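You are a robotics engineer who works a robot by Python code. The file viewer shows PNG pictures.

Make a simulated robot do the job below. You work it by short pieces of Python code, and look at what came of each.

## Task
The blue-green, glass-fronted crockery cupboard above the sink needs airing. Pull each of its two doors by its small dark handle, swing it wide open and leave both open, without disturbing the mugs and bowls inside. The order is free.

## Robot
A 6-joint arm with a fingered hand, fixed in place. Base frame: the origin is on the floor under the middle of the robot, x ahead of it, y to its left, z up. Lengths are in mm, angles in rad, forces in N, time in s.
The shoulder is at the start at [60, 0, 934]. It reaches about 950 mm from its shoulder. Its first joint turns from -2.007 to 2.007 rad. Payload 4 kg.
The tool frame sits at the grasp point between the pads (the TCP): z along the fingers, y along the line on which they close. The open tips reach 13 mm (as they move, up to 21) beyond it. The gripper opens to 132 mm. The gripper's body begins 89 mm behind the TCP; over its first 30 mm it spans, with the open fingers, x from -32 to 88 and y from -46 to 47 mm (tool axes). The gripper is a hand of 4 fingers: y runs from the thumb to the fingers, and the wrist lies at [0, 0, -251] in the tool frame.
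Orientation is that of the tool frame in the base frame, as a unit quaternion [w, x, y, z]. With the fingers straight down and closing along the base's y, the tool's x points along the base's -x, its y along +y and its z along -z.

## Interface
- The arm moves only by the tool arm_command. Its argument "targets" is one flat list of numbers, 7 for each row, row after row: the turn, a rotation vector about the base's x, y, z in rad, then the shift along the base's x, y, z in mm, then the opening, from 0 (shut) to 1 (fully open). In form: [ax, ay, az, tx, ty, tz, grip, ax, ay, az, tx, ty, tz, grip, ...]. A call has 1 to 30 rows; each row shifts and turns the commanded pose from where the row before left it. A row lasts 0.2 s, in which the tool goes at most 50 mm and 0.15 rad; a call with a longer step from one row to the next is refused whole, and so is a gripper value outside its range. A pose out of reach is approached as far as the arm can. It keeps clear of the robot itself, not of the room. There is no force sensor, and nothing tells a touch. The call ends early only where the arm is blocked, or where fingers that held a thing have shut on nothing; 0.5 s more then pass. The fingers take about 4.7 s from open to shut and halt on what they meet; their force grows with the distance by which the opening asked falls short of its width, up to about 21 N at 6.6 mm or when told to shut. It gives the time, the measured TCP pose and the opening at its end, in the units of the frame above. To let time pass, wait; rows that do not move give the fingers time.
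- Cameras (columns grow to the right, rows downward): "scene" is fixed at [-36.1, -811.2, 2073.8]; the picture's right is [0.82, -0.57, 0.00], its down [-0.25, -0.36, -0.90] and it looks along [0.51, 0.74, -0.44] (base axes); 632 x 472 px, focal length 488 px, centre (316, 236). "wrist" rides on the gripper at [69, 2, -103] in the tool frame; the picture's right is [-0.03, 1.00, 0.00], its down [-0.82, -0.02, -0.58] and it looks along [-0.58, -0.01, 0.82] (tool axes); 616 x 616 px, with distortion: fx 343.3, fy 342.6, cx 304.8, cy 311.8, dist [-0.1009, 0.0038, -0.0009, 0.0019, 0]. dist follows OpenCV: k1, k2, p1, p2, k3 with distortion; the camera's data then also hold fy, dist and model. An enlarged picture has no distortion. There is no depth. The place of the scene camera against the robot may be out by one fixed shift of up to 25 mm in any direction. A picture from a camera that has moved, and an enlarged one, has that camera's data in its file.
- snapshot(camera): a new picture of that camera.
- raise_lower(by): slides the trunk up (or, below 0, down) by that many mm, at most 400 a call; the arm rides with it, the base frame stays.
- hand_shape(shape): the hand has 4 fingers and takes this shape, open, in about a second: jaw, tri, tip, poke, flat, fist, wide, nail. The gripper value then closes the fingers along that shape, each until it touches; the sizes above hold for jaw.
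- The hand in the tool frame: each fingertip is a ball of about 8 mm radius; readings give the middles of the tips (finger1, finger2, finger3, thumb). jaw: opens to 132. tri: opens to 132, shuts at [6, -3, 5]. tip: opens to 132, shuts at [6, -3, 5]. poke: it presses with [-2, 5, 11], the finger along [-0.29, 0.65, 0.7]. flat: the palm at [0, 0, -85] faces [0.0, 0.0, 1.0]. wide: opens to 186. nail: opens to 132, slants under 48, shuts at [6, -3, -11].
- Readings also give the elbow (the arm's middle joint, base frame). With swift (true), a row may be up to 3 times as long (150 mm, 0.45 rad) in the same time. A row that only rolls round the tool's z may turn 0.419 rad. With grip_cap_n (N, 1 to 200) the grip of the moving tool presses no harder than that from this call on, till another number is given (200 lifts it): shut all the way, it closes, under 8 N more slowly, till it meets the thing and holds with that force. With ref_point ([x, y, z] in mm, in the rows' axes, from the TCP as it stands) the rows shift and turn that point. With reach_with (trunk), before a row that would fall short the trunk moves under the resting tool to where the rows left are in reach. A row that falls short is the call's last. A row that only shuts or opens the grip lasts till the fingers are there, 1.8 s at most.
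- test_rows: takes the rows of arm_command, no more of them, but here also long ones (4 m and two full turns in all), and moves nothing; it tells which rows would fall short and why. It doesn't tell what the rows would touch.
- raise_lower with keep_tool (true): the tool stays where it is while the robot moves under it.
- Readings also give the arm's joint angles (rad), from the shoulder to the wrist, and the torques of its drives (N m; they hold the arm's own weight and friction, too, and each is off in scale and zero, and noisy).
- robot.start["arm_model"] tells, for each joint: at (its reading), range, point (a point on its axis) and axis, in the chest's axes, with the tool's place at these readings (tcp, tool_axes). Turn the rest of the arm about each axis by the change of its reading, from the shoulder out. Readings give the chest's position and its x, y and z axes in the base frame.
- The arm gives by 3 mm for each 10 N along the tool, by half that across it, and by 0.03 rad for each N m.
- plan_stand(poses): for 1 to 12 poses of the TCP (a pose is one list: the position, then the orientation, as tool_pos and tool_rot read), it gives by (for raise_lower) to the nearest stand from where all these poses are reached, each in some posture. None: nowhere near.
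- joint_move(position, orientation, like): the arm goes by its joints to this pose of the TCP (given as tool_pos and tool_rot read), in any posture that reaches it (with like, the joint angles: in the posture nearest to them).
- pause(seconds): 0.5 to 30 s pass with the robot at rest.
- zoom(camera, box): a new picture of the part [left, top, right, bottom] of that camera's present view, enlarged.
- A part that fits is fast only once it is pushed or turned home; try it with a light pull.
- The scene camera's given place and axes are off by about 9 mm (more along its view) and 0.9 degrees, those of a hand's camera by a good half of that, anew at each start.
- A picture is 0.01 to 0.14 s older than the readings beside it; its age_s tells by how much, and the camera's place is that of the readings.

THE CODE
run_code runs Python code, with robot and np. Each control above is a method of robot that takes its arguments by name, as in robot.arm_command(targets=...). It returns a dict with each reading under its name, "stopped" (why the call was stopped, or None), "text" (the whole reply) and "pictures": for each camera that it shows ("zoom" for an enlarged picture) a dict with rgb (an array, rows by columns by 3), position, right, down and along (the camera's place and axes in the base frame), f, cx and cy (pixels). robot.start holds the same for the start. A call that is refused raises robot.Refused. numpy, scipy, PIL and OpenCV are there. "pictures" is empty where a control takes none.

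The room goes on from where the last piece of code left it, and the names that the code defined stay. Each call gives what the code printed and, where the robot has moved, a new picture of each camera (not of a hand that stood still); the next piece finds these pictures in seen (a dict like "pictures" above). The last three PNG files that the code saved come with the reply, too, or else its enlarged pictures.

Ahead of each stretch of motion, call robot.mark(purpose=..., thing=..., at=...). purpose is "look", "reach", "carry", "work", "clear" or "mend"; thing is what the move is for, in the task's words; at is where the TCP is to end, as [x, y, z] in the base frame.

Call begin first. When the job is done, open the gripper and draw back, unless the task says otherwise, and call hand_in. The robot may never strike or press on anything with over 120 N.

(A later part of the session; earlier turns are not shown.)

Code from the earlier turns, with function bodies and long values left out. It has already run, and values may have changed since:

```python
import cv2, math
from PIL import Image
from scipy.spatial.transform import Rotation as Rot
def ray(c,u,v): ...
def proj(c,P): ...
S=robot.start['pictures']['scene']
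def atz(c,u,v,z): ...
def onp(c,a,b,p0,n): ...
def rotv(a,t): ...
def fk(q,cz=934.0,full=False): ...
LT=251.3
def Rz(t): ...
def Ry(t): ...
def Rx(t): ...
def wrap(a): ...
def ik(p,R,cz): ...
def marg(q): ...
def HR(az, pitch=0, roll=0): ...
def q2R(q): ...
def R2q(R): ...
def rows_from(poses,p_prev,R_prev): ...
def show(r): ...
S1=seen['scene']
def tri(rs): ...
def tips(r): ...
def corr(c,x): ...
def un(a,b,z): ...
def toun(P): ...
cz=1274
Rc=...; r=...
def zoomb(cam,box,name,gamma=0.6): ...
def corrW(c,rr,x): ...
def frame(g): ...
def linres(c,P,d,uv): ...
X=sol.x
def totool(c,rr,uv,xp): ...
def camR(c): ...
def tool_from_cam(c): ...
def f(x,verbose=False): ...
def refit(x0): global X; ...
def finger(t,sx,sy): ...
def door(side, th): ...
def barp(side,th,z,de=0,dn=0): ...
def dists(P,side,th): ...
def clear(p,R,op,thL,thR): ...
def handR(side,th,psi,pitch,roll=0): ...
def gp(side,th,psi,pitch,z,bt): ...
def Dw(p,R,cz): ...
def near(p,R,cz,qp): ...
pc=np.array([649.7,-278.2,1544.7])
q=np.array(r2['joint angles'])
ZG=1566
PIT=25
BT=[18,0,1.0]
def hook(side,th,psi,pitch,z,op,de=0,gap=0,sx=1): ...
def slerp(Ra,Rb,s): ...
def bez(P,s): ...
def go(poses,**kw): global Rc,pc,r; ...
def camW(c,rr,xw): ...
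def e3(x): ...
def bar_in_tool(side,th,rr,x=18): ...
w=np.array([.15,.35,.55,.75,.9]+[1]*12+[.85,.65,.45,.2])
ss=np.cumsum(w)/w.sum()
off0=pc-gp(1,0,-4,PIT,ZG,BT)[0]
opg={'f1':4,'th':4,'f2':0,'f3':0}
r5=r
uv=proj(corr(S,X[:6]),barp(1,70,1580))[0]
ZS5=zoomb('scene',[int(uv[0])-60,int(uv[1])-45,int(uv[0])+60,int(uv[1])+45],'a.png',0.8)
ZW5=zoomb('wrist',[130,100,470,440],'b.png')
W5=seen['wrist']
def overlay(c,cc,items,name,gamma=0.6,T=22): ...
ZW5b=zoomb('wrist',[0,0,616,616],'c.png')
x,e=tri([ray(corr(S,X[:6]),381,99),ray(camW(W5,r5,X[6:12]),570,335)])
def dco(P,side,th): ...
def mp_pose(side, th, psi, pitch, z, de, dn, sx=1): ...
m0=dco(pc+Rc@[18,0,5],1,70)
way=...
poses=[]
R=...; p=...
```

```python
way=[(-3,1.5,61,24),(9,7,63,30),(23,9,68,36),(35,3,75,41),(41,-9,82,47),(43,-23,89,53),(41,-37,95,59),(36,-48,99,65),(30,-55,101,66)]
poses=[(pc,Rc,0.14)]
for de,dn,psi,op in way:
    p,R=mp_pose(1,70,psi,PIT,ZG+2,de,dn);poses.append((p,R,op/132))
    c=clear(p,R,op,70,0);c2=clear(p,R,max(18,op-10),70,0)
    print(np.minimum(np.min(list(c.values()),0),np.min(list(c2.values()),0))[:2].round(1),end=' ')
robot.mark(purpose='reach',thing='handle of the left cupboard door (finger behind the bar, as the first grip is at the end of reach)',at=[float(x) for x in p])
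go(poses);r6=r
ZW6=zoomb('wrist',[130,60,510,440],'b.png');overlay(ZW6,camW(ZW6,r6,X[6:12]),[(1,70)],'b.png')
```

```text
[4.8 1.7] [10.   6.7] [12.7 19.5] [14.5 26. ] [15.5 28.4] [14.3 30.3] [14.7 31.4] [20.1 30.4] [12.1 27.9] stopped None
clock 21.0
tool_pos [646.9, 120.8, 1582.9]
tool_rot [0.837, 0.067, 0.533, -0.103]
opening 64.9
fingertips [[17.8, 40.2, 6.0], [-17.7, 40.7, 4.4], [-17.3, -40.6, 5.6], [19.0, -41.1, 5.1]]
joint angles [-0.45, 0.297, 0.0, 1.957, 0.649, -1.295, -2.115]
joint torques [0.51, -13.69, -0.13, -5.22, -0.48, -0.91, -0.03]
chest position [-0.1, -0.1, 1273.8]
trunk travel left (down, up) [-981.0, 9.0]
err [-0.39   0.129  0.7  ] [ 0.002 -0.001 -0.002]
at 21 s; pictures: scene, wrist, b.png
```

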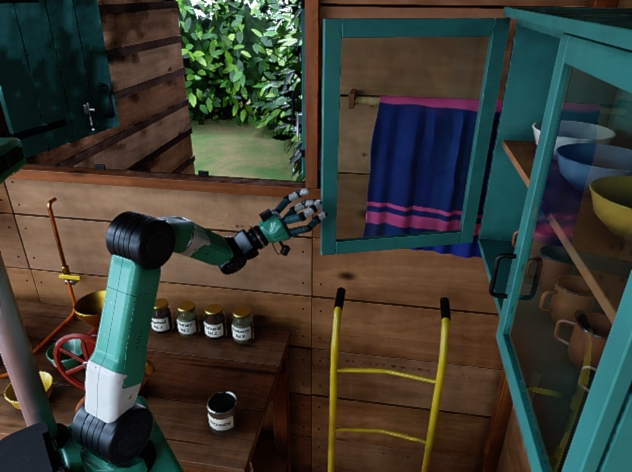

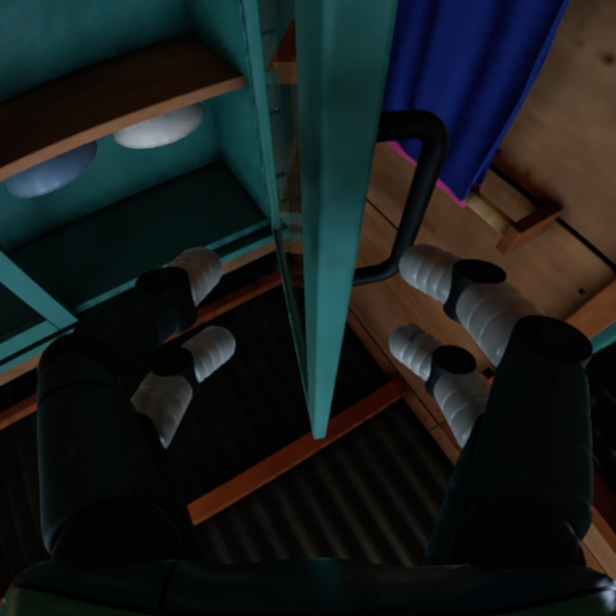

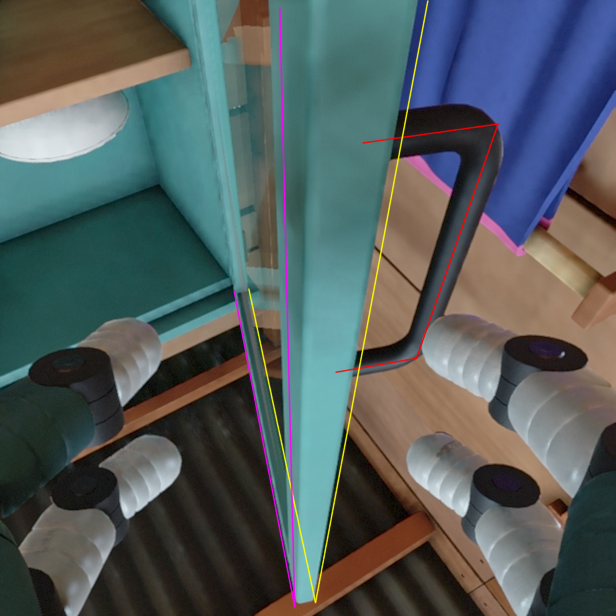

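```python
def hk(side,th,psi,de,gap,pitch=PIT,z=ZG+2,op=66,sx=1):
    R=handR(side,th,psi,pitch);return barp(side,th,z,de,-12.7-gap)-R@[18*sx,side*(op/2+8),5],R,op/132
poses=[hk(1,70,101,28,4),hk(1,70,102,11,5),hk(1,70,103,-3,5)]
for th in (71.5,74,77,80.3,83.6,86.6,89,90.5,91.2):
    s=(th-70)/26;poses.append(hk(1,th,103+14*s,-3,1-s))
    p,R,_=poses[-1];print(th,round(Dw(p,R,cz)),near(p,R,cz,q)[3:],np.min(list(clear(p,R,66,th,0).values()),0)[:2].round(1))
robot.mark(purpose='work',thing='left cupboard door, swung wide by its handle',at=[float(x) for x in hk(1,96,117,-3,0)[0]])
go(poses);r7=r
ZW7=zoomb('wrist',[130,60,510,440],'b.png');overlay(ZW7,camW(ZW7,r7,X[6:12]),[(1,91.2)],'b.png')
```

```text
71.5 484 [ 1.832  0.581 -1.212 -2.081] [7.  0.1]
74 500 [ 1.768  0.633 -1.216 -2.136] [6.7 0.1]
77 520 [ 1.682  0.689 -1.218 -2.203] [6.4 0.1]
80.3 543 [ 1.575  0.747 -1.217 -2.277] [6.1 0.1]
83.6 568 [ 1.454  0.8   -1.211 -2.355] [5.8 0.2]
86.6 592 [ 1.33   0.846 -1.201 -2.431] [5.5 0.2]
89 611 [ 1.217  0.883 -1.189 -2.497] [5.2 0.2]
90.5 623 [ 1.139  0.906 -1.179 -2.541] [4.9 0.2]
91.2 629 [ 1.1    0.917 -1.174 -2.564] [4.8 0.2]
stopped None
clock 23.8
tool_pos [776.1, 231.6, 1582.9]
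tool_rot [0.827, 0.104, 0.529, -0.157]
opening 65.4
fingertips [[17.6, 41.3, 6.2], [-17.7, 40.7, 4.4], [-17.3, -40.6, 5.6], [19.0, -41.1, 5.1]]
joint angles [-0.562, 0.768, 0.0, 1.098, 0.923, -1.173, -2.564]
joint torques [0.3, -21.83, 0.38, -5.62, -0.8, -0.52, -0.11]
chest position [0.2, 0.0, 1273.8]
trunk travel left (down, up) [-981.0, 9.0]
err [ 0.142 -0.3    0.7  ] [0.007 0.002 0.002]
at 24 s; pictures: scene, wrist, b.png
```

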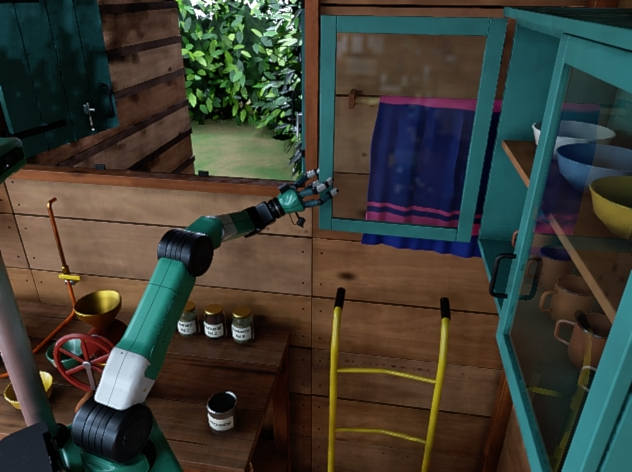

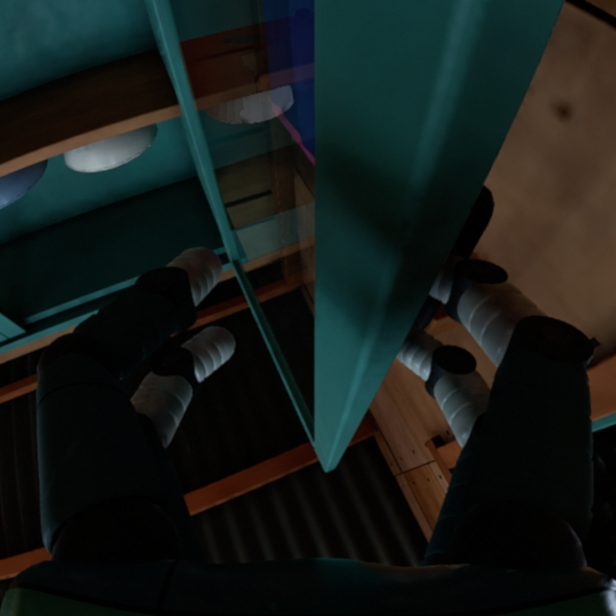

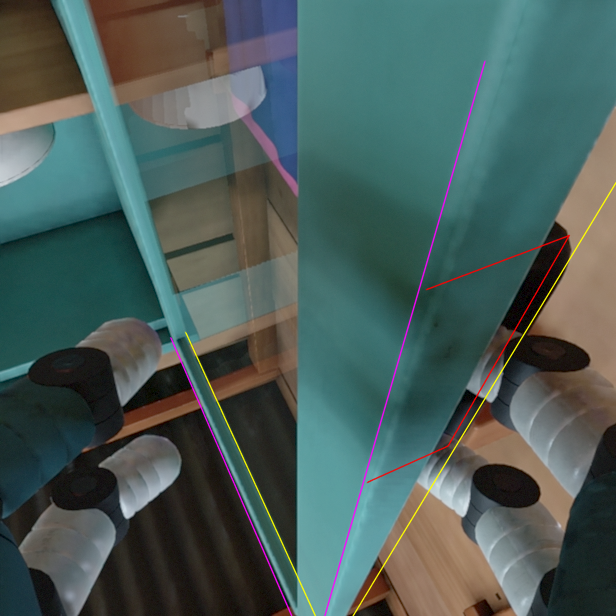

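```python
def feas(side,th,psi,pitch,z,cz_):
    sx=1 if pitch>0 else -1
    p,R=gp(side,th,psi,pitch,z,[18*sx,0,-1]);s=ik(p,R,cz_)
    return p,R,s
for TH in (92,95):
  for cz_ in (1274,1150,1050):
    for sg in (1,-1):
        best=[]
        for psi in range(20,71,5):
            for pitch in range(25,56,5):
                p,R,s=feas(-1,TH,psi,sg*pitch,1575,cz_)
                for b,qq in enumerate(s):
                    if marg(qq)>0.02:best.append((pitch,-round(marg(qq),3),psi,b,qq))
        best.sort(key=lambda t:t[:2]);seenp=set();print(TH,cz_,sg)
        for t in best:
            if t[0] not in seenp and len(seenp)<3:seenp.add(t[0]);print('   ',t)
for psi in (-10,0,10,20):
    for pitch in (-25,-30,-35):
        p,R,s=feas(-1,0,psi,pitch,1575,1274);print(psi,pitch,round(Dw(p,R,cz)),s[:1])
```

```text
92 1274 1
92 1274 -1
    (35, np.float64(-0.026), 45, 1, array([ 1.929,  0.324,  0.   ,  1.129, -2.184, -1.959, -0.132]))
    (40, np.float64(-0.039), 45, 1, array([ 1.904,  0.326,  0.   ,  1.063, -2.255, -1.968, -0.097]))
    (45, np.float64(-0.068), 50, 1, array([ 1.886,  0.279,  0.   ,  1.076, -2.333, -1.908, -0.03 ]))
92 1150 1
    (45, np.float64(-0.052), 70, 0, array([1.903, 0.125, 0.   , 1.982, 2.302, 1.895, 2.701]))
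    (50, np.float64(-0.062), 70, 0, array([1.861, 0.146, 0.   , 2.012, 2.385, 1.945, 2.665]))
92 1150 -1
92 1050 1
    (25, np.float64(-0.052), 25, 0, array([ 1.879,  0.652,  0.   ,  0.529,  2.29 ,  1.955, -2.447]))
    (30, np.float64(-0.044), 35, 0, array([ 1.911,  0.441,  0.   ,  0.989,  2.218,  1.958, -2.719]))
    (35, np.float64(-0.043), 40, 0, array([ 1.912,  0.357,  0.   ,  1.192,  2.242,  1.931, -2.844]))
92 1050 -1
95 1274 1
95 1274 -1
    (40, np.float64(-0.03), 50, 1, array([ 1.924,  0.376,  0.   ,  0.985, -2.244, -1.975, -0.063]))
    (45, np.float64(-0.048), 55, 1, array([ 1.907,  0.327,  0.   ,  1.002, -2.326, -1.916,  0.   ]))
    (50, np.float64(-0.075), 60, 1, array([ 1.88 ,  0.287,  0.   ,  1.007, -2.413, -1.867,  0.08 ]))
95 1150 1
    (45, np.float64(-0.035), 65, 0, array([1.92 , 0.239, 0.   , 1.825, 2.271, 1.97 , 2.832]))
    (50, np.float64(-0.039), 70, 0, array([1.884, 0.217, 0.   , 1.914, 2.371, 1.968, 2.734]))
95 1150 -1
95 1050 1
    (25, np.float64(-0.029), 35, 0, array([ 1.926,  0.642,  0.   ,  0.55 ,  2.241,  1.908, -2.503]))
    (30, np.float64(-0.088), 25, 0, array([ 1.867,  0.777,  0.   ,  0.346,  2.399,  1.881, -2.351]))
    (35, np.float64(-0.066), 20, 0, array([ 1.83 ,  0.735,  0.   ,  0.509,  2.469,  1.941, -2.375]))
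95 1050 -1
-10 -25 659 [array([ 0.449,  0.564,  0.   ,  0.86 , -0.26 ,  0.604, -1.286])]
-10 -30 678 [array([ 0.452,  0.637,  0.   ,  0.651, -0.189,  0.821, -1.361])]
-10 -35 698 []
0 -25 669 [array([ 0.376,  0.614,  0.   ,  0.767, -0.563,  0.743, -0.954])]
0 -30 687 [array([ 0.382,  0.709,  0.   ,  0.508, -0.428,  0.959, -1.104])]
0 -35 706 []
10 -25 685 [array([ 0.312,  0.731,  0.   ,  0.536, -0.724,  0.972, -0.799])]
10 -30 703 []
10 -35 721 []
20 -25 709 []
20 -30 725 []
20 -35 741 []
at 24 s; pictures: none, as the robot has not moved
```

```python
qq=np.array(r7['joint angles'])
for th in list(range(0,71,10))+[75,80]:
    p,R=gp(-1,th,15+46*min(th,72)/72,PIT,ZG,[18,0,0]);qq=near(p,R,cz,qq)
    print(th,p.round(),round(Dw(p,R,cz)),qq,round(marg(qq),2))
for th in (70,75,85,96):
  for pitch in (25,15,8):
    for psi in (95,105,115):
        p,R,_=hk(-1,th,psi,-3,0,pitch=pitch,z=1575);s=ik(p,R,cz)[1]
        print(th,pitch,psi,round(Dw(p,R,cz)),s,round(marg(s),2),np.min(list(clear(p,R,66,96,th).values()),0)[2:].round(1))
```

```text
0 [ 727. -359. 1582.] 610 [ 0.284  0.708  0.     1.22   0.787 -1.086 -2.393] 0.61
10 [ 666. -315. 1582.] 536 [ 0.255  0.5    0.     1.611  0.705 -1.2   -2.232] 0.77
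20 [ 599. -282. 1582.] 460 [ 0.246  0.312  0.     1.929  0.634 -1.275 -2.108] 0.63
30 [ 527. -262. 1582.] 387 [ 0.274  0.129  0.     2.202  0.544 -1.311 -1.998] 0.36
40 [ 452. -254. 1582.] 321 [ 0.374 -0.059  0.     2.43   0.396 -1.294 -1.872] 0.14
50 [ 377. -259. 1582.] 272 [ 0.626 -0.24   0.     2.594  0.102 -1.224 -1.651] -0.03
60 [ 304. -277. 1582.] 252 [ 1.121 -0.335  0.     2.66  -0.428 -1.261 -1.23 ] -0.09
70 [ 236. -308. 1582.] 270 [ 1.635 -0.251  0.     2.603 -0.889 -1.536 -0.916] -0.04
75 [ 204. -328. 1582.] 296 [ 1.811 -0.144  0.     2.514 -1.058 -1.686 -0.836] 0.05
80 [ 173. -351. 1582.] 335 [ 1.921 -0.018  0.     2.384 -1.188 -1.809 -0.773] 0.03
70 25 95 267 [ 0.434 -0.301  0.     2.61   0.713 -1.381 -2.134] -0.04 [10.2 -1.8]
70 25 105 293 [ 0.33  -0.192  0.     2.527  0.917 -1.547 -2.255] 0.04 [ 7.6 -0.7]
70 25 115 323 [ 0.288 -0.082  0.     2.425  1.064 -1.682 -2.334] 0.14 [4.7 0. ]
70 15 95 298 [ 0.379 -0.403  0.     2.509  0.919 -1.137 -2.357] -0.09 [10.7 -1.7]
70 15 105 321 [ 0.276 -0.282  0.     2.431  1.097 -1.359 -2.452] 0.03 [ 9.1 -0.6]
70 15 115 350 [ 0.239 -0.161  0.     2.332  1.221 -1.528 -2.502] 0.15 [6.6 0.1]
70 8 95 323 [ 0.36  -0.446  0.     2.424  1.1   -1.005 -2.543] -0.13 [11.1 -1.6]
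70 8 105 345 [ 0.257 -0.324  0.     2.349  1.242 -1.255 -2.604] -0.01 [10.3 -0.6]
70 8 115 372 [ 0.223 -0.201  0.     2.254  1.342 -1.442 -2.628] 0.11 [7.7 0.1]
75 25 95 249 [ 0.758 -0.402  0.     2.671  0.368 -1.188 -1.879] -0.11 [10.2 -1.8]
75 25 105 266 [ 0.548 -0.309  0.     2.615  0.692 -1.366 -2.12 ] -0.05 [ 7.6 -0.7]
75 25 115 290 [ 0.438 -0.2    0.     2.534  0.903 -1.535 -2.247] 0.03 [4.7 0. ]
75 15 95 281 [ 0.722 -0.513  0.     2.565  0.546 -0.844 -2.067] -0.2 [10.7 -1.7]
75 15 105 296 [ 0.494 -0.412  0.     2.514  0.899 -1.116 -2.344] -0.1 [ 9.1 -0.6]
75 15 115 319 [ 0.383 -0.291  0.     2.437  1.084 -1.343 -2.446] 0.02 [6.6 0.1]
75 8 95 308 [ 0.708 -0.556  0.     2.476  0.751 -0.644 -2.275] -0.24 [11.1 -1.6]
75 8 105 322 [ 0.474 -0.455  0.     2.428  1.084 -0.98  -2.534] -0.14 [10.3 -0.6]
75 8 115 343 [ 0.364 -0.333  0.     2.355  1.232 -1.237 -2.6  ] -0.02 [7.7 0.1]
85 25 95 259 [ 1.573 -0.346  0.     2.639 -0.573 -1.29  -1.105] -0.07 [10.2 -1.8]
85 25 105 254 [ 1.292 -0.375  0.     2.656 -0.156 -1.156 -1.44 ] -0.09 [ 7.6 -0.7]
85 25 115 259 [ 1.014 -0.343  0.     2.637  0.288 -1.192 -1.808] -0.07 [4.7 0. ]
85 15 95 290 [ 1.623 -0.452  0.     2.536 -0.781 -1.004 -0.883] -0.14 [10.7 -1.7]
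85 15 105 284 [ 1.307 -0.49   0.     2.554 -0.239 -0.774 -1.353] -0.18 [ 9.1 -0.6]
85 15 115 289 [ 0.988 -0.455  0.     2.538  0.424 -0.833 -1.952] -0.14 [6.6 0.1]
85 8 95 316 [ 1.641 -0.496  0.     2.449 -0.982 -0.847 -0.678] -0.18 [11.1 -1.6]
85 8 105 310 [ 1.312 -0.534  0.     2.467 -0.353 -0.531 -1.238] -0.22 [10.3 -0.6]
85 8 115 315 [ 0.979 -0.501  0.     2.451  0.593 -0.612 -2.122] -0.19 [7.7 0.1]
96 25 95 330 [ 1.953 -0.059  0.     2.401 -0.999 -1.621 -0.843] 0.0 [10.2 -1.8]
96 25 105 305 [ 1.839 -0.143  0.     2.484 -0.793 -1.458 -0.971] 0.08 [ 7.6 -0.7]
96 25 115 289 [ 1.668 -0.204  0.     2.537 -0.515 -1.301 -1.167] 0.03 [4.7 0. ]
96 15 95 356 [ 1.999 -0.14   0.     2.313 -1.161 -1.451 -0.672] -0.04 [10.7 -1.7]
96 15 105 331 [ 1.884 -0.236  0.     2.396 -0.973 -1.235 -0.779] 0.07 [ 9.1 -0.6]
96 15 115 316 [ 1.702 -0.308  0.     2.45  -0.685 -1.003 -0.987] 0.01 [6.6 0.1]
96 8 95 377 [ 2.014 -0.18   0.     2.237 -1.29  -1.355 -0.539] -0.06 [11.1 -1.6]
96 8 105 354 [ 1.899 -0.28   0.     2.318 -1.131 -1.107 -0.617] 0.03 [10.3 -0.6]
96 8 115 339 [ 1.714 -0.355  0.     2.37  -0.862 -0.823 -0.807] -0.04 [7.7 0.1]
at 24 s; pictures: none, as the robot has not moved
```

```python
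import itertools
res=[]
for cz_,ps0,ps1,pt0,pt1 in itertools.product((1050,1075,1100,1125,1150),(0,10),(20,30,40,50,60),(27,33),(28,32,36,40,45)):
    m=9;Dm=0
    for s in np.linspace(0,1,9):
        p,R=gp(-1,95*s,ps0+(ps1-ps0)*s,pt0+(pt1-pt0)*s,ZG,[18,0,0]);sl=ik(p,R,cz_)
        if not sl:m=-1;break
        m=min(m,marg(sl[1]));Dm=max(Dm,Dw(p,R,cz_))
    if m>0.02 and Dm<680:res.append((round(m,3),round(Dm),cz_,ps0,ps1,pt0,pt1,sl[1],(p-LT*R[:,2]).round()))
res.sort(key=lambda t:(-t[0],t[1]));sn_=set()
for t in res:
    if (t[2],t[4],t[6]) not in sn_:sn_.add((t[2],t[4],t[6]));print(t)
Sn=np.mean([robot.snapshot(camera='scene')['pictures']['scene']['rgb'] for i in range(4)],0)
Sb=np.mean([S1['rgb'],S['rgb']],0)
a=(Sn[20:245,320:500]/255)**2.2;b=(Sb[20:245,320:500]/255)**2.2
k=np.polyfit(b[30:190,20:130,0].ravel(),a[30:190,20:130,0].ravel(),1);print(k)
d=cv2.GaussianBlur(a-k[0]*b,(0,0),1.0);im=np.clip(d/0.03,0,1)**0.6
Image.fromarray((im*255).astype(np.uint8)).resize((720,900),Image.BICUBIC).save('a.png')
```

```text
(np.float64(0.041), 667, 1075, 0, 50, 33, 45, array([ 1.898,  0.321,  0.   ,  1.479, -0.811, -1.963,  0.065]), array([ -88., -435., 1401.]))
(np.float64(0.027), 667, 1075, 0, 50, 33, 40, array([ 1.926,  0.33 ,  0.   ,  1.409, -0.884, -1.95 ,  0.099]), array([-101., -435., 1418.]))
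(np.float64(0.022), 641, 1125, 0, 60, 33, 45, array([ 1.917,  0.266,  0.   ,  1.732, -0.865, -1.985, -0.202]), array([ -85., -402., 1401.]))
[0.532 0.006]
at 24 s; pictures: a.png
```

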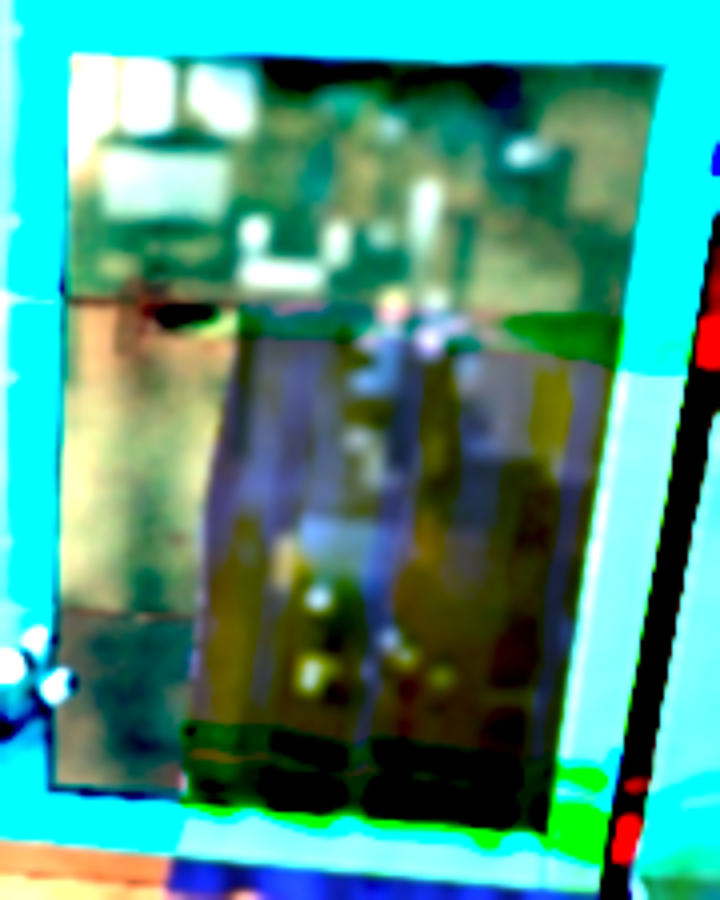

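```python
poses=[]
for th in (92,93.4,94.7,95.4):
    s=(th-70)/26;poses.append(hk(1,th,103+14*s,-3,0))
go(poses);r8=r
ZW8=zoomb('wrist',[130,60,510,440],'b.png');overlay(ZW8,camW(ZW8,r8,X[6:12]),[(1,95.4)],'b.png')
Sn=np.mean([robot.snapshot(camera='scene')['pictures']['scene']['rgb'] for i in range(3)],0)
a=(Sn[20:245,320:500]/255)**2.2
d=cv2.GaussianBlur(a-0.5*b,(0,0),0.7);im=np.clip(d/0.04,0,1)**0.6
Image.fromarray((im*255).astype(np.uint8)).resize((720,900),Image.BICUBIC).save('a.png')
# plan for the right door
CZ2=1085
def rpose(th,TH=94.5):
    s=th/TH;return gp(-1,th,4+48*s,33+12*s,ZG+4,[18,0,0.5-2.5*min(1,2*s)])
for th in list(range(0,81,10))+[85,88,91,93,94.5]:
    p,R=rpose(th);s_=ik(p,R,CZ2)[1];print(th,p.round(),round(Dw(p,R,CZ2)),s_,round(marg(s_),3),{k:v[2:].round(1) for k,v in clear(p,R,opg,95,th).items() if k in('f1','f2')})
```

```text
stopped None
clock 25.0
tool_pos [799.3, 253.4, 1582.6]
tool_rot [0.825, 0.11, 0.527, -0.173]
opening 65.4
fingertips [[17.6, 41.3, 6.2], [-17.7, 40.7, 4.4], [-17.3, -40.6, 5.6], [19.0, -41.1, 5.1]]
joint angles [-0.578, 0.909, 0.0, 0.81, 0.998, -1.127, -2.731]
joint torques [0.7, -23.3, 0.24, -6.21, -0.89, -0.44, -0.07]
chest position [-0.1, -0.1, 1273.8]
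trunk travel left (down, up) [-981.0, 9.0]
err [0.318 0.653 0.4  ] [0.    0.002 0.001]
0 [ 724. -357. 1585.] 669 [ 0.361  0.665  0.     0.764  0.741 -0.631 -2.493] 0.509 {'f1': array([19.8, -2. ]), 'f2': array([39.5,  5. ])}
10 [ 663. -314. 1585.] 603 [ 0.357  0.389  0.     1.266  0.487 -0.786 -2.171] 0.703 {'f1': array([18.6, -1.9]), 'f2': array([38.9,  5.3])}
20 [ 596. -282. 1585.] 539 [ 0.385  0.177  0.     1.595  0.32  -0.868 -1.959] 0.491 {'f1': array([17.4, -1.7]), 'f2': array([38.2,  5.5])}
30 [ 523. -262. 1585.] 482 [ 0.464 -0.012  0.     1.842  0.136 -0.91  -1.736] 0.302 {'f1': array([16.4, -1.6]), 'f2': array([37.4,  5.8])}
40 [ 449. -254. 1585.] 437 [ 0.63  -0.175  0.     2.02  -0.114 -0.945 -1.431] 0.139 {'f1': array([15.4, -1.4]), 'f2': array([36.5,  6.1])}
50 [ 374. -260. 1585.] 409 [ 0.92  -0.283  0.     2.123 -0.434 -1.061 -1.02 ] 0.031 {'f1': array([14.6, -1.3]), 'f2': array([35.5,  6.5])}
60 [ 301. -279. 1585.] 404 [ 1.295 -0.288  0.     2.142 -0.692 -1.329 -0.631] 0.026 {'f1': array([14.2, -1.4]), 'f2': array([34.7,  7.1])}
70 [ 232. -310. 1585.] 423 [ 1.606 -0.182  0.     2.07  -0.815 -1.625 -0.38 ] 0.132 {'f1': array([13. , -1.4]), 'f2': array([33.4,  7.8])}
80 [ 169. -352. 1584.] 464 [ 1.789 -0.01   0.     1.913 -0.854 -1.831 -0.214] 0.165 {'f1': array([10.8, -1.5]), 'f2': array([31.7,  8.4])}
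85 [ 141. -377. 1584.] 491 [ 1.843  0.089  0.     1.804 -0.853 -1.895 -0.14 ] 0.112 {'f1': array([ 9.7, -1.5]), 'f2': array([30.7,  8.7])}
88 [ 125. -393. 1584.] 509 [ 1.866  0.15   0.     1.729 -0.847 -1.922 -0.095] 0.085 {'f1': array([ 9. , -1.5]), 'f2': array([30.1,  8.9])}
91 [ 110. -410. 1584.] 528 [ 1.884  0.214  0.     1.646 -0.837 -1.941 -0.048] 0.066 {'f1': array([ 8.4, -1.5]), 'f2': array([29.4,  9.1])}
93 [ 101. -422. 1584.] 541 [ 1.893  0.258  0.     1.587 -0.828 -1.949 -0.015] 0.058 {'f1': array([ 8. , -1.5]), 'f2': array([29. ,  9.2])}
94.5 [  94. -431. 1584.] 551 [ 1.898  0.291  0.     1.54  -0.821 -1.953  0.01 ] 0.054 {'f1': array([ 7.7, -1.5]), 'f2': array([28.7,  9.3])}
at 25 s; pictures: scene, wrist, b.png, a.png
```

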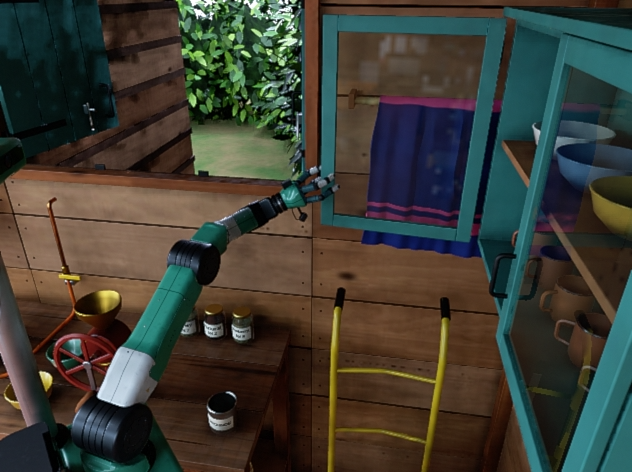

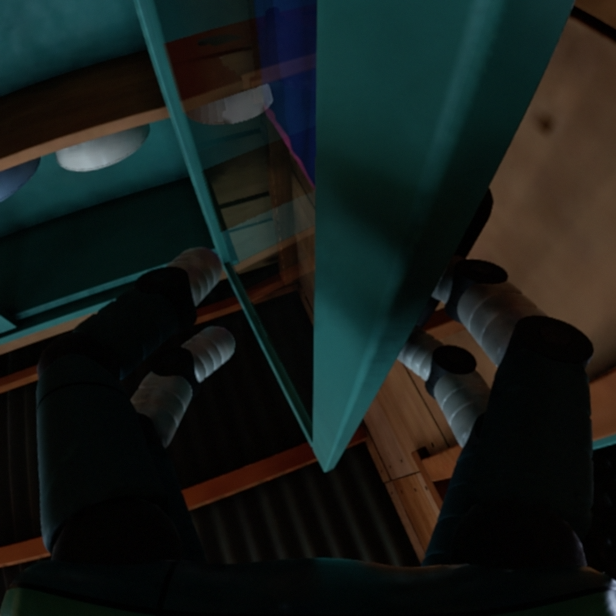

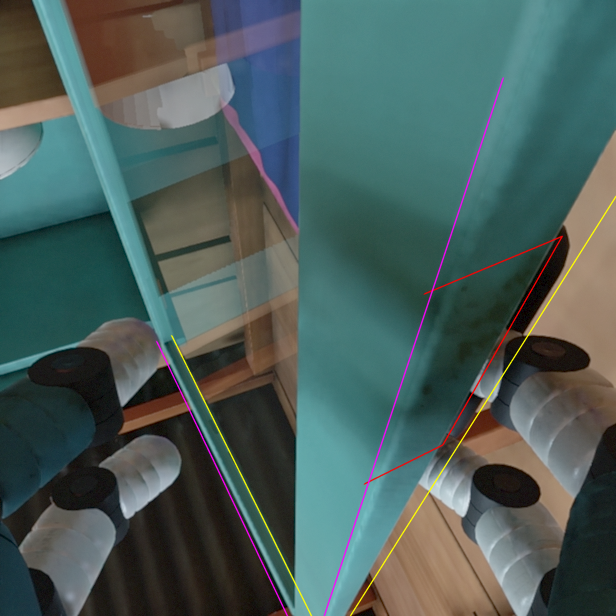

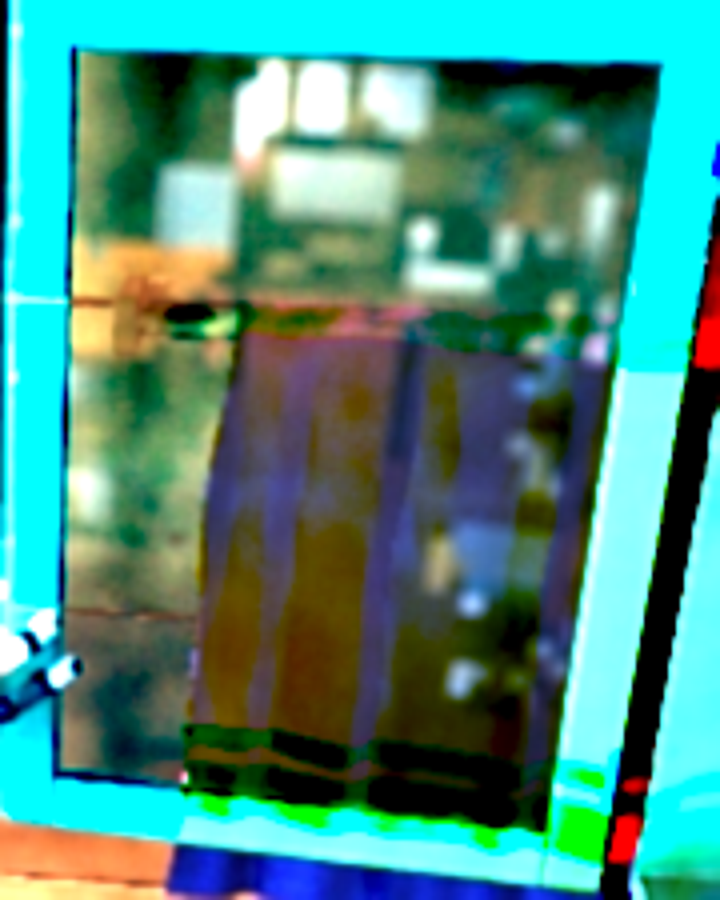

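```python
def rpose(th,TH=95):
    s=th/TH;k=min(1,th/55);return gp(-1,th,3+50*s,36+10*(1-(1-k)**2),ZG+4,[18,0,0.0-2.5*min(1,2*s)])
print([ (th,round(float(marg(ik(*rpose(th),CZ2)[1])),3)) for th in (0,20,40,50,55,60,70,80,90,95)],Dw(*rpose(0),CZ2))
pg2,Rg2=rpose(0);hd=Rg2[:,2].copy();hd[2]=0;hd/=np.linalg.norm(hd);pso=pg2-hd*55
out=[hk(1,95.4,116,1,1.5),hk(1,95.4,114,14,1.5),hk(1,95.4,112,36,2)]
out=[(p,R,g) for p,R,g in out]
for p,R,g in out:print(np.min(list(clear(p,R,66,95.4,0).values()),0).round(1))
pw,Rw=out[-1][:2];e=door(1,95.4)[1]
ctrl=[pw,pw+e*110,pso-hd*170,pso]
tt=np.linspace(0,1,400);PP=np.array([bez(ctrl,t) for t in tt]);LL=np.r_[0,np.cumsum(np.linalg.norm(np.diff(PP,axis=0),axis=1))];print(LL[-1])
w=np.array([.6,.75,.9]+[1]*12+[.85,.6,.3]);ss=np.cumsum(w)/w.sum();trav=[]
for s in ss:
    p=bez(ctrl,np.interp(s*LL[-1],LL,tt));R=slerp(Rw,Rg2,s);g=0.5+(0.22-0.5)*np.clip((s-0.15)/0.7,0,1);trav.append((p,R,g))
    s_=ik(p,R,cz)[1];print(toun(p).round(),s_,round(marg(s_),2),np.min(list(clear(p,R,g*132,95.4,0).values()),0).round())
```

```text
[(0, 0.63), (20, 0.536), (40, 0.201), (50, 0.086), (55, 0.059), (60, 0.059), (70, 0.145), (80, 0.167), (90, 0.072), (95, 0.057)] 666.7351348160266
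[  3.    1.5 577.4 566.1]
[  5.6   7.2 589.1 577.5]
[ 15.   26.2 607.  595.2]
664.2514910629784
[ 732. -330. 1582.] [-0.687  0.913  0.     0.809  1.057 -1.305 -2.836] 0.17 [ 26.  48. 615. 602.]
[ 701. -329. 1582.] [-0.683  0.807  0.     1.033  1.028 -1.378 -2.736] 0.27 [ 23.  53. 596. 581.]
[ 665. -340. 1583.] [-0.659  0.714  0.     1.227  1.002 -1.431 -2.646] 0.36 [ 33.  64. 565. 549.]
[ 627. -356. 1583.] [-0.62   0.632  0.     1.394  0.974 -1.47  -2.566] 0.44 [ 65.  89. 530. 513.]
[ 590. -375. 1583.] [-0.573  0.565  0.     1.53   0.946 -1.497 -2.496] 0.51 [ 99. 119. 494. 476.]
[ 554. -396. 1583.] [-0.517  0.509  0.     1.642  0.914 -1.514 -2.433] 0.49 [133. 152. 459. 439.]
[ 519. -418. 1583.] [-0.452  0.462  0.     1.736  0.877 -1.523 -2.375] 0.48 [167. 185. 423. 402.]
[ 485. -442. 1583.] [-0.38   0.425  0.     1.812  0.835 -1.526 -2.319] 0.48 [198. 219. 387. 365.]
[ 452. -466. 1584.] [-0.3    0.397  0.     1.87   0.788 -1.523 -2.265] 0.48 [228. 255. 352. 328.]
[ 419. -492. 1584.] [-0.214  0.378  0.     1.911  0.736 -1.515 -2.214] 0.49 [257. 291. 316. 290.]
[ 388. -519. 1584.] [-0.123  0.371  0.     1.933  0.68  -1.503 -2.164] 0.5 [285. 327. 281. 253.]
[ 357. -548. 1584.] [-0.031  0.375  0.     1.936  0.623 -1.487 -2.117] 0.52 [312. 363. 246. 217.]
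[ 329. -578. 1584.] [ 0.061  0.392  0.     1.916  0.566 -1.466 -2.073] 0.54 [337. 400. 212. 180.]
[ 302. -609. 1584.] [ 0.148  0.422  0.     1.873  0.513 -1.441 -2.036] 0.57 [360. 436. 178. 143.]
[ 279. -644. 1584.] [ 0.226  0.468  0.     1.801  0.467 -1.408 -2.009] 0.6 [379. 469. 144. 107.]
[ 263. -676. 1585.] [ 0.283  0.52   0.     1.711  0.438 -1.371 -1.996] 0.64 [390. 494. 111.  76.]
[ 257. -699. 1585.] [ 0.313  0.568  0.     1.627  0.425 -1.339 -1.997] 0.67 [394. 510.  87.  54.]
[ 255. -712. 1585.] [ 0.325  0.595  0.     1.578  0.423 -1.32  -2.002] 0.69 [394. 516.  74.  43.]
at 25 s; pictures: none, as the robot has not moved
```

```python
out=[hk(1,95.4,115.5,2,0.7),hk(1,95.4,113.5,15,0.7),hk(1,95.4,112,36,2)]
robot.mark(purpose='reach',thing='handle of the right cupboard door',at=[float(x) for x in pg2])
if go(out+trav):
    r=robot.raise_lower(by=CZ2-1274,keep_tool=True);show(r);r9=r
    print('err',np.array(r['tool_pos'])-pc,Rot.from_matrix(q2R(r['tool_rot'])@Rc.T).as_rotvec())
    ZW9=zoomb('wrist',[130,0,510,380],'b.png');overlay(ZW9,camW(ZW9,r9,X[6:12]),[(-1,0)],'b.png')
    S9=robot.snapshot(camera='scene')['pictures']['scene'];overlay(S9,corr(S9,X[:6]),[(1,95.4),(-1,0)],'a.png',1)
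```

```text
stopped None
clock 29.7
tool_pos [685.3, -315.1, 1585.8]
tool_rot [0.814, 0.184, 0.414, -0.362]
opening 27.5
fingertips [[17.7, 22.4, 5.4], [-18.0, 21.6, 5.2], [-18.3, -22.4, 5.4], [18.3, -22.9, 5.9]]
joint angles [0.325, 0.592, 0.0, 1.583, 0.419, -1.323, -2.0]
joint torques [0.9, -18.54, 0.09, -6.36, -0.35, -0.73, -0.08]
chest position [-0.2, 0.0, 1273.8]
trunk travel left (down, up) [-981.0, 9.0]
err [-1.407  1.242  1.238] [-0.001 -0.001  0.001]
stopped None
clock 33.1
tool_pos [686.4, -316.2, 1584.8]
tool_rot [0.814, 0.184, 0.415, -0.363]
opening 27.5
fingertips [[17.7, 22.4, 5.4], [-18.0, 21.6, 5.2], [-18.3, -22.4, 5.4], [18.3, -22.9, 5.9]]
joint angles [0.325, 0.487, 0.0, 1.122, 0.571, -0.82, -2.304]
joint torques [0.34, -17.57, 0.08, -6.04, -0.4, -0.69, -0.09]
chest position [1.0, 0.1, 1084.5]
trunk travel left (down, up) [-792.0, 198.0]
err [-0.307  0.142  0.238] [-0.001  0.001 -0.   ]
at 33 s; pictures: scene, wrist, b.png, a.png
```

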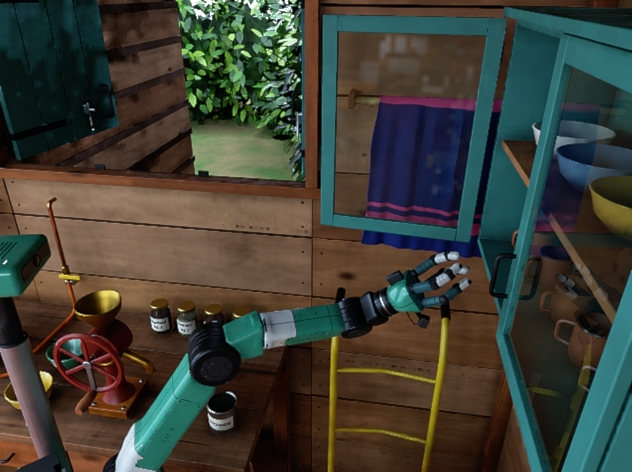

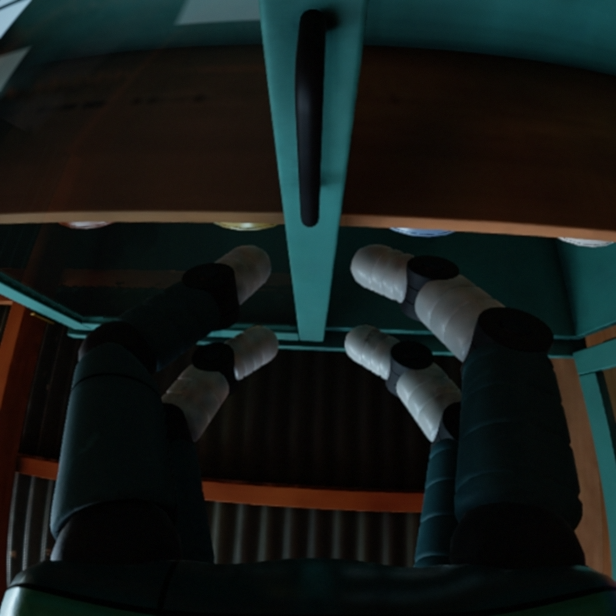

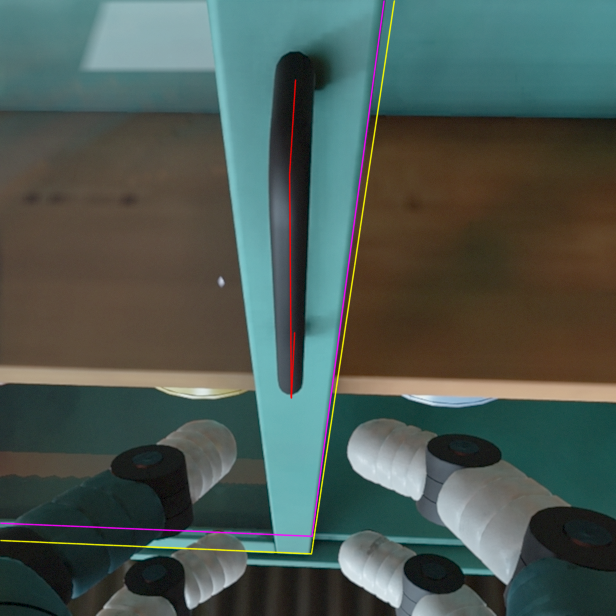

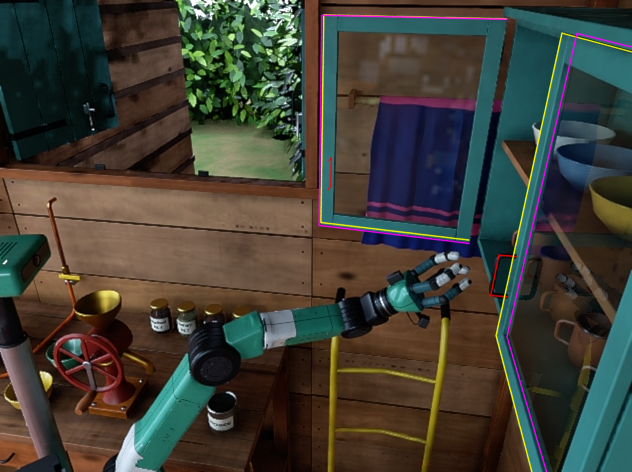

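```python
cz=CZ2
app=[(pso+(pg2-pso)*s,Rg2,0.22) for s in (0.2,0.58,0.88,1)]
ths=[0.6,2,4.2,7.2,11,15.5,20,24.5,29,33.5,38,42,46,49.5,53,56.5,60,63.5,67,71,75,79,83,86.5,89.5,92,93.8,94.7,95]
tst=[(pg2,Rg2,0.22)]+[(*rpose(t),0.0) for t in ths]
t=robot.test_rows(targets=rows_from(tst,pc,Rc))['text'];print(t)
if 'every row is in reach' in t:
    go(app+[(pg2,Rg2,0.0)]);r10=r
    ZS10=zoomb('scene',[440,225,560,315],'a.png',0.8)
    ZW10=zoomb('wrist',[170,150,450,430],'b.png')
    print(bar_in_tool(-1,0,r10))
```

```text
every row is in reach
fingertips at the last pose, as now bent (base frame): [[108.0, -412.0, 1576.0], [82.0, -411.0, 1601.0], [80.0, -455.0, 1601.0], [107.0, -457.0, 1576.0]]
stopped None
clock 36.2
tool_pos [719.8, -355.8, 1584.9]
tool_rot [0.815, 0.183, 0.414, -0.361]
opening 2.8
fingertips [[17.7, 9.7, 4.0], [-18.2, 5.5, 3.7], [-18.1, -4.7, 4.2], [19.2, -9.4, 5.4]]
joint angles [0.374, 0.665, 0.0, 0.799, 0.616, -0.674, -2.363]
joint torques [-0.14, -19.34, 0.61, -6.18, -0.39, -0.48, -0.07]
chest position [0.8, 0.0, 1084.7]
trunk travel left (down, up) [-792.0, 198.0]
err [-3.697  1.425  0.338] [-0.002 -0.001  0.004]
[18.     1.74   4.335]
at 36 s; pictures: scene, wrist, a.png, b.png
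```

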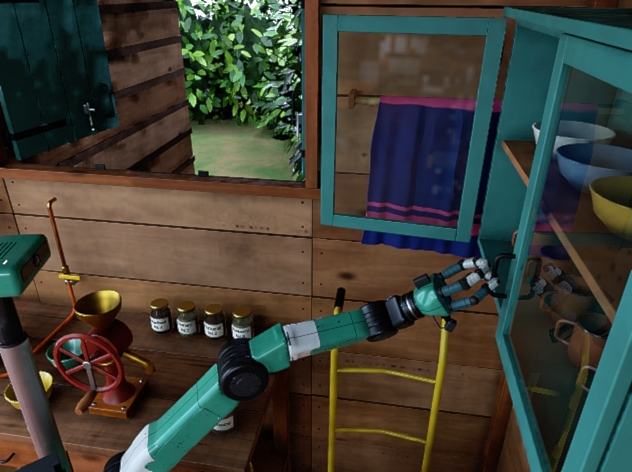

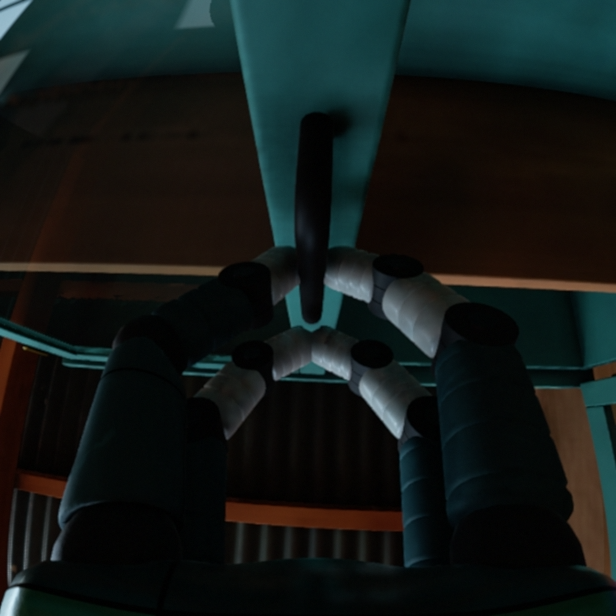

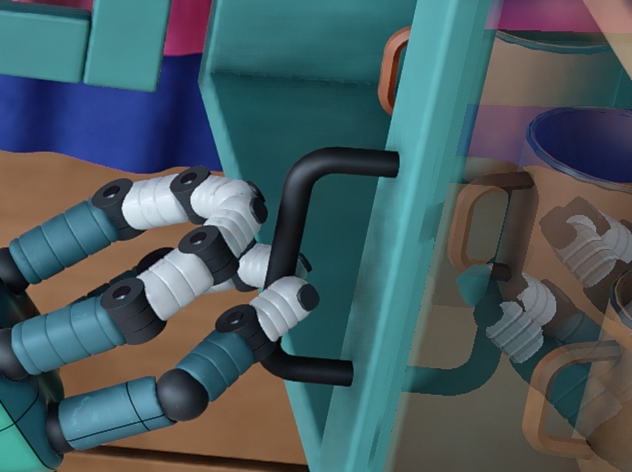

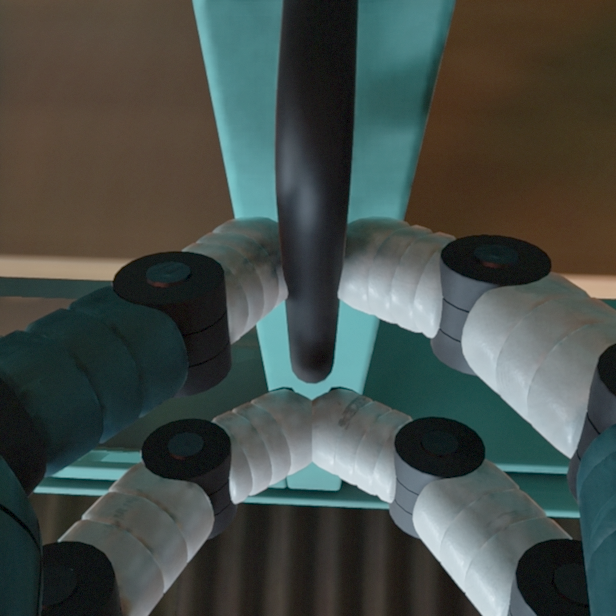

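```python
print(r10['text'])
print(robot.test_rows(targets=[0,0,0,0,0,0,0])['text'])
print(pc+np.array(r10['fingertips'])@Rc.T);print(tips(r10))
print(tool_from_cam(ZW10)[0],pc)
```

```text
clock: 36.2
tool_pos: [719.8, -355.8, 1584.9]
tool_rot: [0.815, 0.183, 0.414, -0.361]
opening: 2.8
shape: jaw
fingertips: [[17.7, 9.7, 4.0], [-18.2, 5.5, 3.7], [-18.1, -4.7, 4.2], [19.2, -9.4, 5.4]]
joint angles: [0.374, 0.665, 0.0, 0.799, 0.616, -0.674, -2.363]
joint torques: [-0.14, -19.34, 0.61, -6.18, -0.39, -0.48, -0.07]
elbow: [308.6, -98.4, 1368.7]
joints allow a turn about the tool's z of: [5.236, -0.524]
trunk travel left (down, up): [-792.0, 198.0]
chest position: [0.8, 0.0, 1084.7]
chest axes: [[1.0, 0.0, 0.0001], [0.0, 1.0, 0.0001], [-0.0001, -0.0001, 1.0]]
every row is in reach
fingertips at the last pose, as now bent (base frame): [[739.0, -360.0, 1573.0], [721.0, -348.0, 1602.0], [714.0, -354.0, 1602.0], [726.0, -374.0, 1573.0]]
[[ 739.831 -360.876 1572.594]
 [ 722.432 -347.819 1601.461]
 [ 715.16  -354.987 1601.674]
 [ 726.981 -375.149 1572.203]]
[[ 736.167 -359.408 1572.963]
 [ 718.67  -346.358 1601.774]
 [ 711.429 -353.556 1601.995]
 [ 723.38  -373.739 1572.59 ]]
[ 722.555 -356.197 1588.015] [ 723.497 -357.225 1584.562]
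at 36 s; pictures: scene, wrist
```

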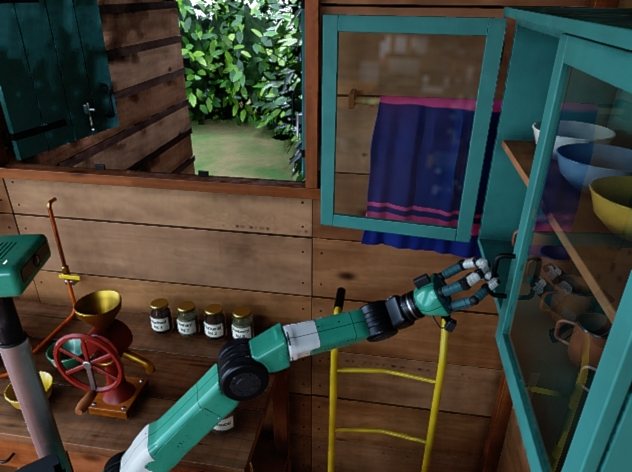

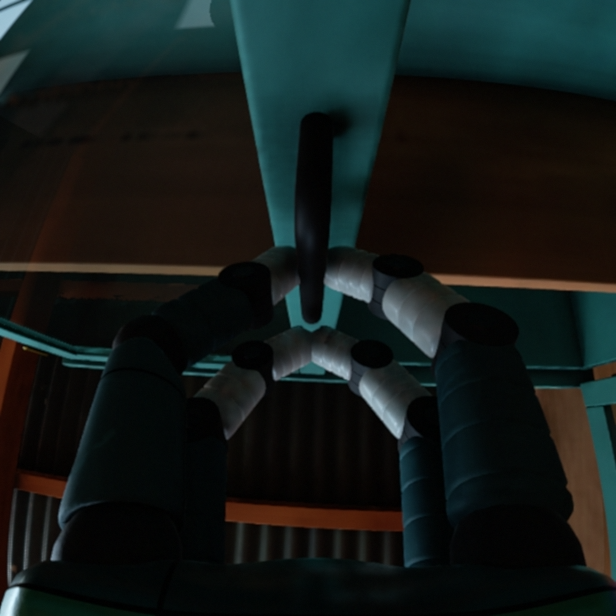

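```python
pc=pc+[-0.9,0.7,0.4]
poses=[(*rpose(t),0.0) for t in ths]
robot.mark(purpose='work',thing='right cupboard door, pulled wide open by its handle',at=[float(x) for x in poses[-1][0]])
go(poses);r11=r;print(r['text'])
ZW11=zoomb('wrist',[130,100,470,440],'b.png');overlay(ZW11,camW(ZW11,r11,X[6:12]),[(-1,95)],'b.png')
print(bar_in_tool(-1,95,r11))
```

```text
stopped None
clock 42.3
tool_pos [95.8, -436.6, 1582.9]
tool_rot [0.927, 0.01, 0.375, -0.022]
opening 1.0
fingertips [[17.8, 1.9, 1.3], [-18.2, 5.5, 3.7], [-18.1, -4.7, 4.2], [19.1, -8.1, 5.3]]
joint angles [1.887, 0.293, 0.0, 1.548, -0.803, -1.948, -0.002]
joint torques [4.72, -14.96, -0.01, -6.13, 2.39, -1.39, -0.06]
chest position [1.4, -1.5, 1084.9]
trunk travel left (down, up) [-792.0, 198.0]
err [ 4.183 -2.41  -1.402] [0.002 0.001 0.004]
clock: 42.3
tool_pos: [95.8, -436.6, 1582.9]
tool_rot: [0.927, 0.01, 0.375, -0.022]
opening: 1.0
shape: jaw
fingertips: [[17.8, 1.9, 1.3], [-18.2, 5.5, 3.7], [-18.1, -4.7, 4.2], [19.1, -8.1, 5.3]]
joint angles: [1.887, 0.293, 0.0, 1.548, -0.803, -1.948, -0.002]
joint torques: [4.72, -14.96, -0.01, -6.13, 2.39, -1.39, -0.06]
elbow: [12.7, -141.3, 1447.4]
joints allow a turn about the tool's z of: [2.967, -2.967]
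trunk travel left (down, up): [-792.0, 198.0]
chest position: [1.4, -1.5, 1084.9]
chest axes: [[1.0, 0.0, -0.0016], [0.0, 1.0, 0.0012], [0.0016, -0.0012, 1.0]]
[18.     2.118 -8.658]
at 42 s; pictures: scene, wrist, b.png
```

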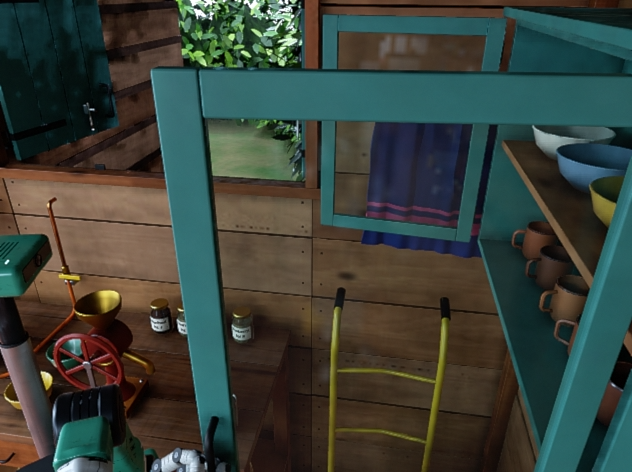

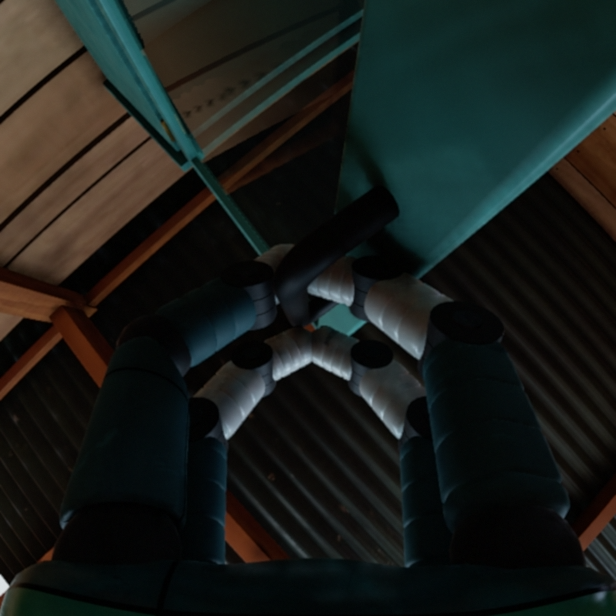

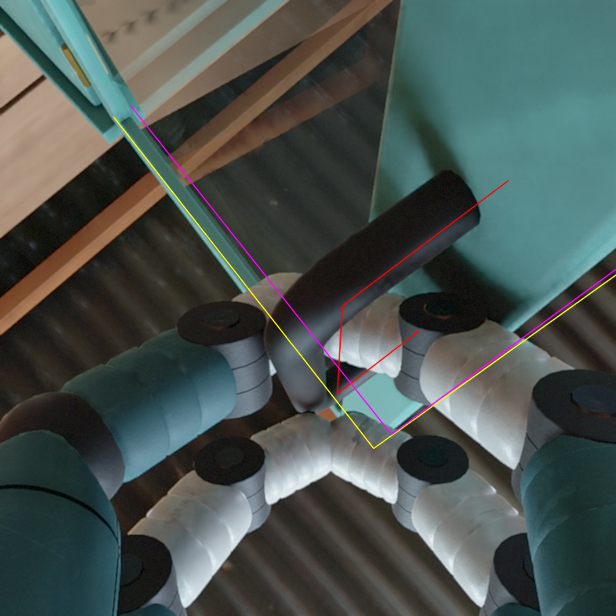

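```python
cw=camW(ZW11,r11,X[6:12]);g=X[12:26]
for th in (95,95.5,96,96.5):
    print(th,proj(cw,barp(-1,th,g[7],0,-g[9])),proj(cw,barp(-1,th,1580)),proj(corr(S,X[:6]),barp(-1,th,g[5],g[6]-2,-g[9])),bar_in_tool(-1,th,r11))
o,d=ray(cw,462,197);P=o+d*(g[7]-o[2])/d[2];print('foot',dco(P,-1,95))
ZS11=zoomb('scene',[140,382,260,472],'a.png',0.8);overlay(ZS11,corr(ZS11,X[:6]),[(-1,95.5)],'a.png',0.8)
print(tool_from_cam(ZW11)[0],pc);print(robot.test_rows(targets=[0,0,0,0,0,0,0])['text']);print(pc+np.array(r11['fingertips'])@Rc.T)
```

```text
95 [[507.631 180.245]] [[338.588 362.057]] [[148.457  65.278]] [18.     2.118 -8.658]
95.5 [[489.006 194.421]] [[324.601 371.246]] [[146.615  65.935]] [ 18.     -1.016 -11.598]
96 [[470.121 208.532]] [[310.478 380.351]] [[144.782  66.605]] [ 18.     -4.168 -14.498]
96.5 [[450.978 222.574]] [[296.222 389.369]] [[142.958  67.287]] [ 18.     -7.337 -17.359]
foot [  -2.213  -25.037 1537.104]
[  96.274 -434.164 1584.844] [  91.617 -434.19  1584.302]
every row is in reach
fingertips at the last pose, as now bent (base frame): [[106.0, -433.0, 1573.0], [82.0, -429.0, 1600.0], [81.0, -439.0, 1600.0], [108.0, -443.0, 1575.0]]
[[ 105.405 -433.014 1572.872]
 [  81.399 -428.144 1599.607]
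 [  81.281 -438.352 1599.897]
 [ 108.587 -443.196 1574.847]]
at 42 s; pictures: scene, wrist, a.png
```

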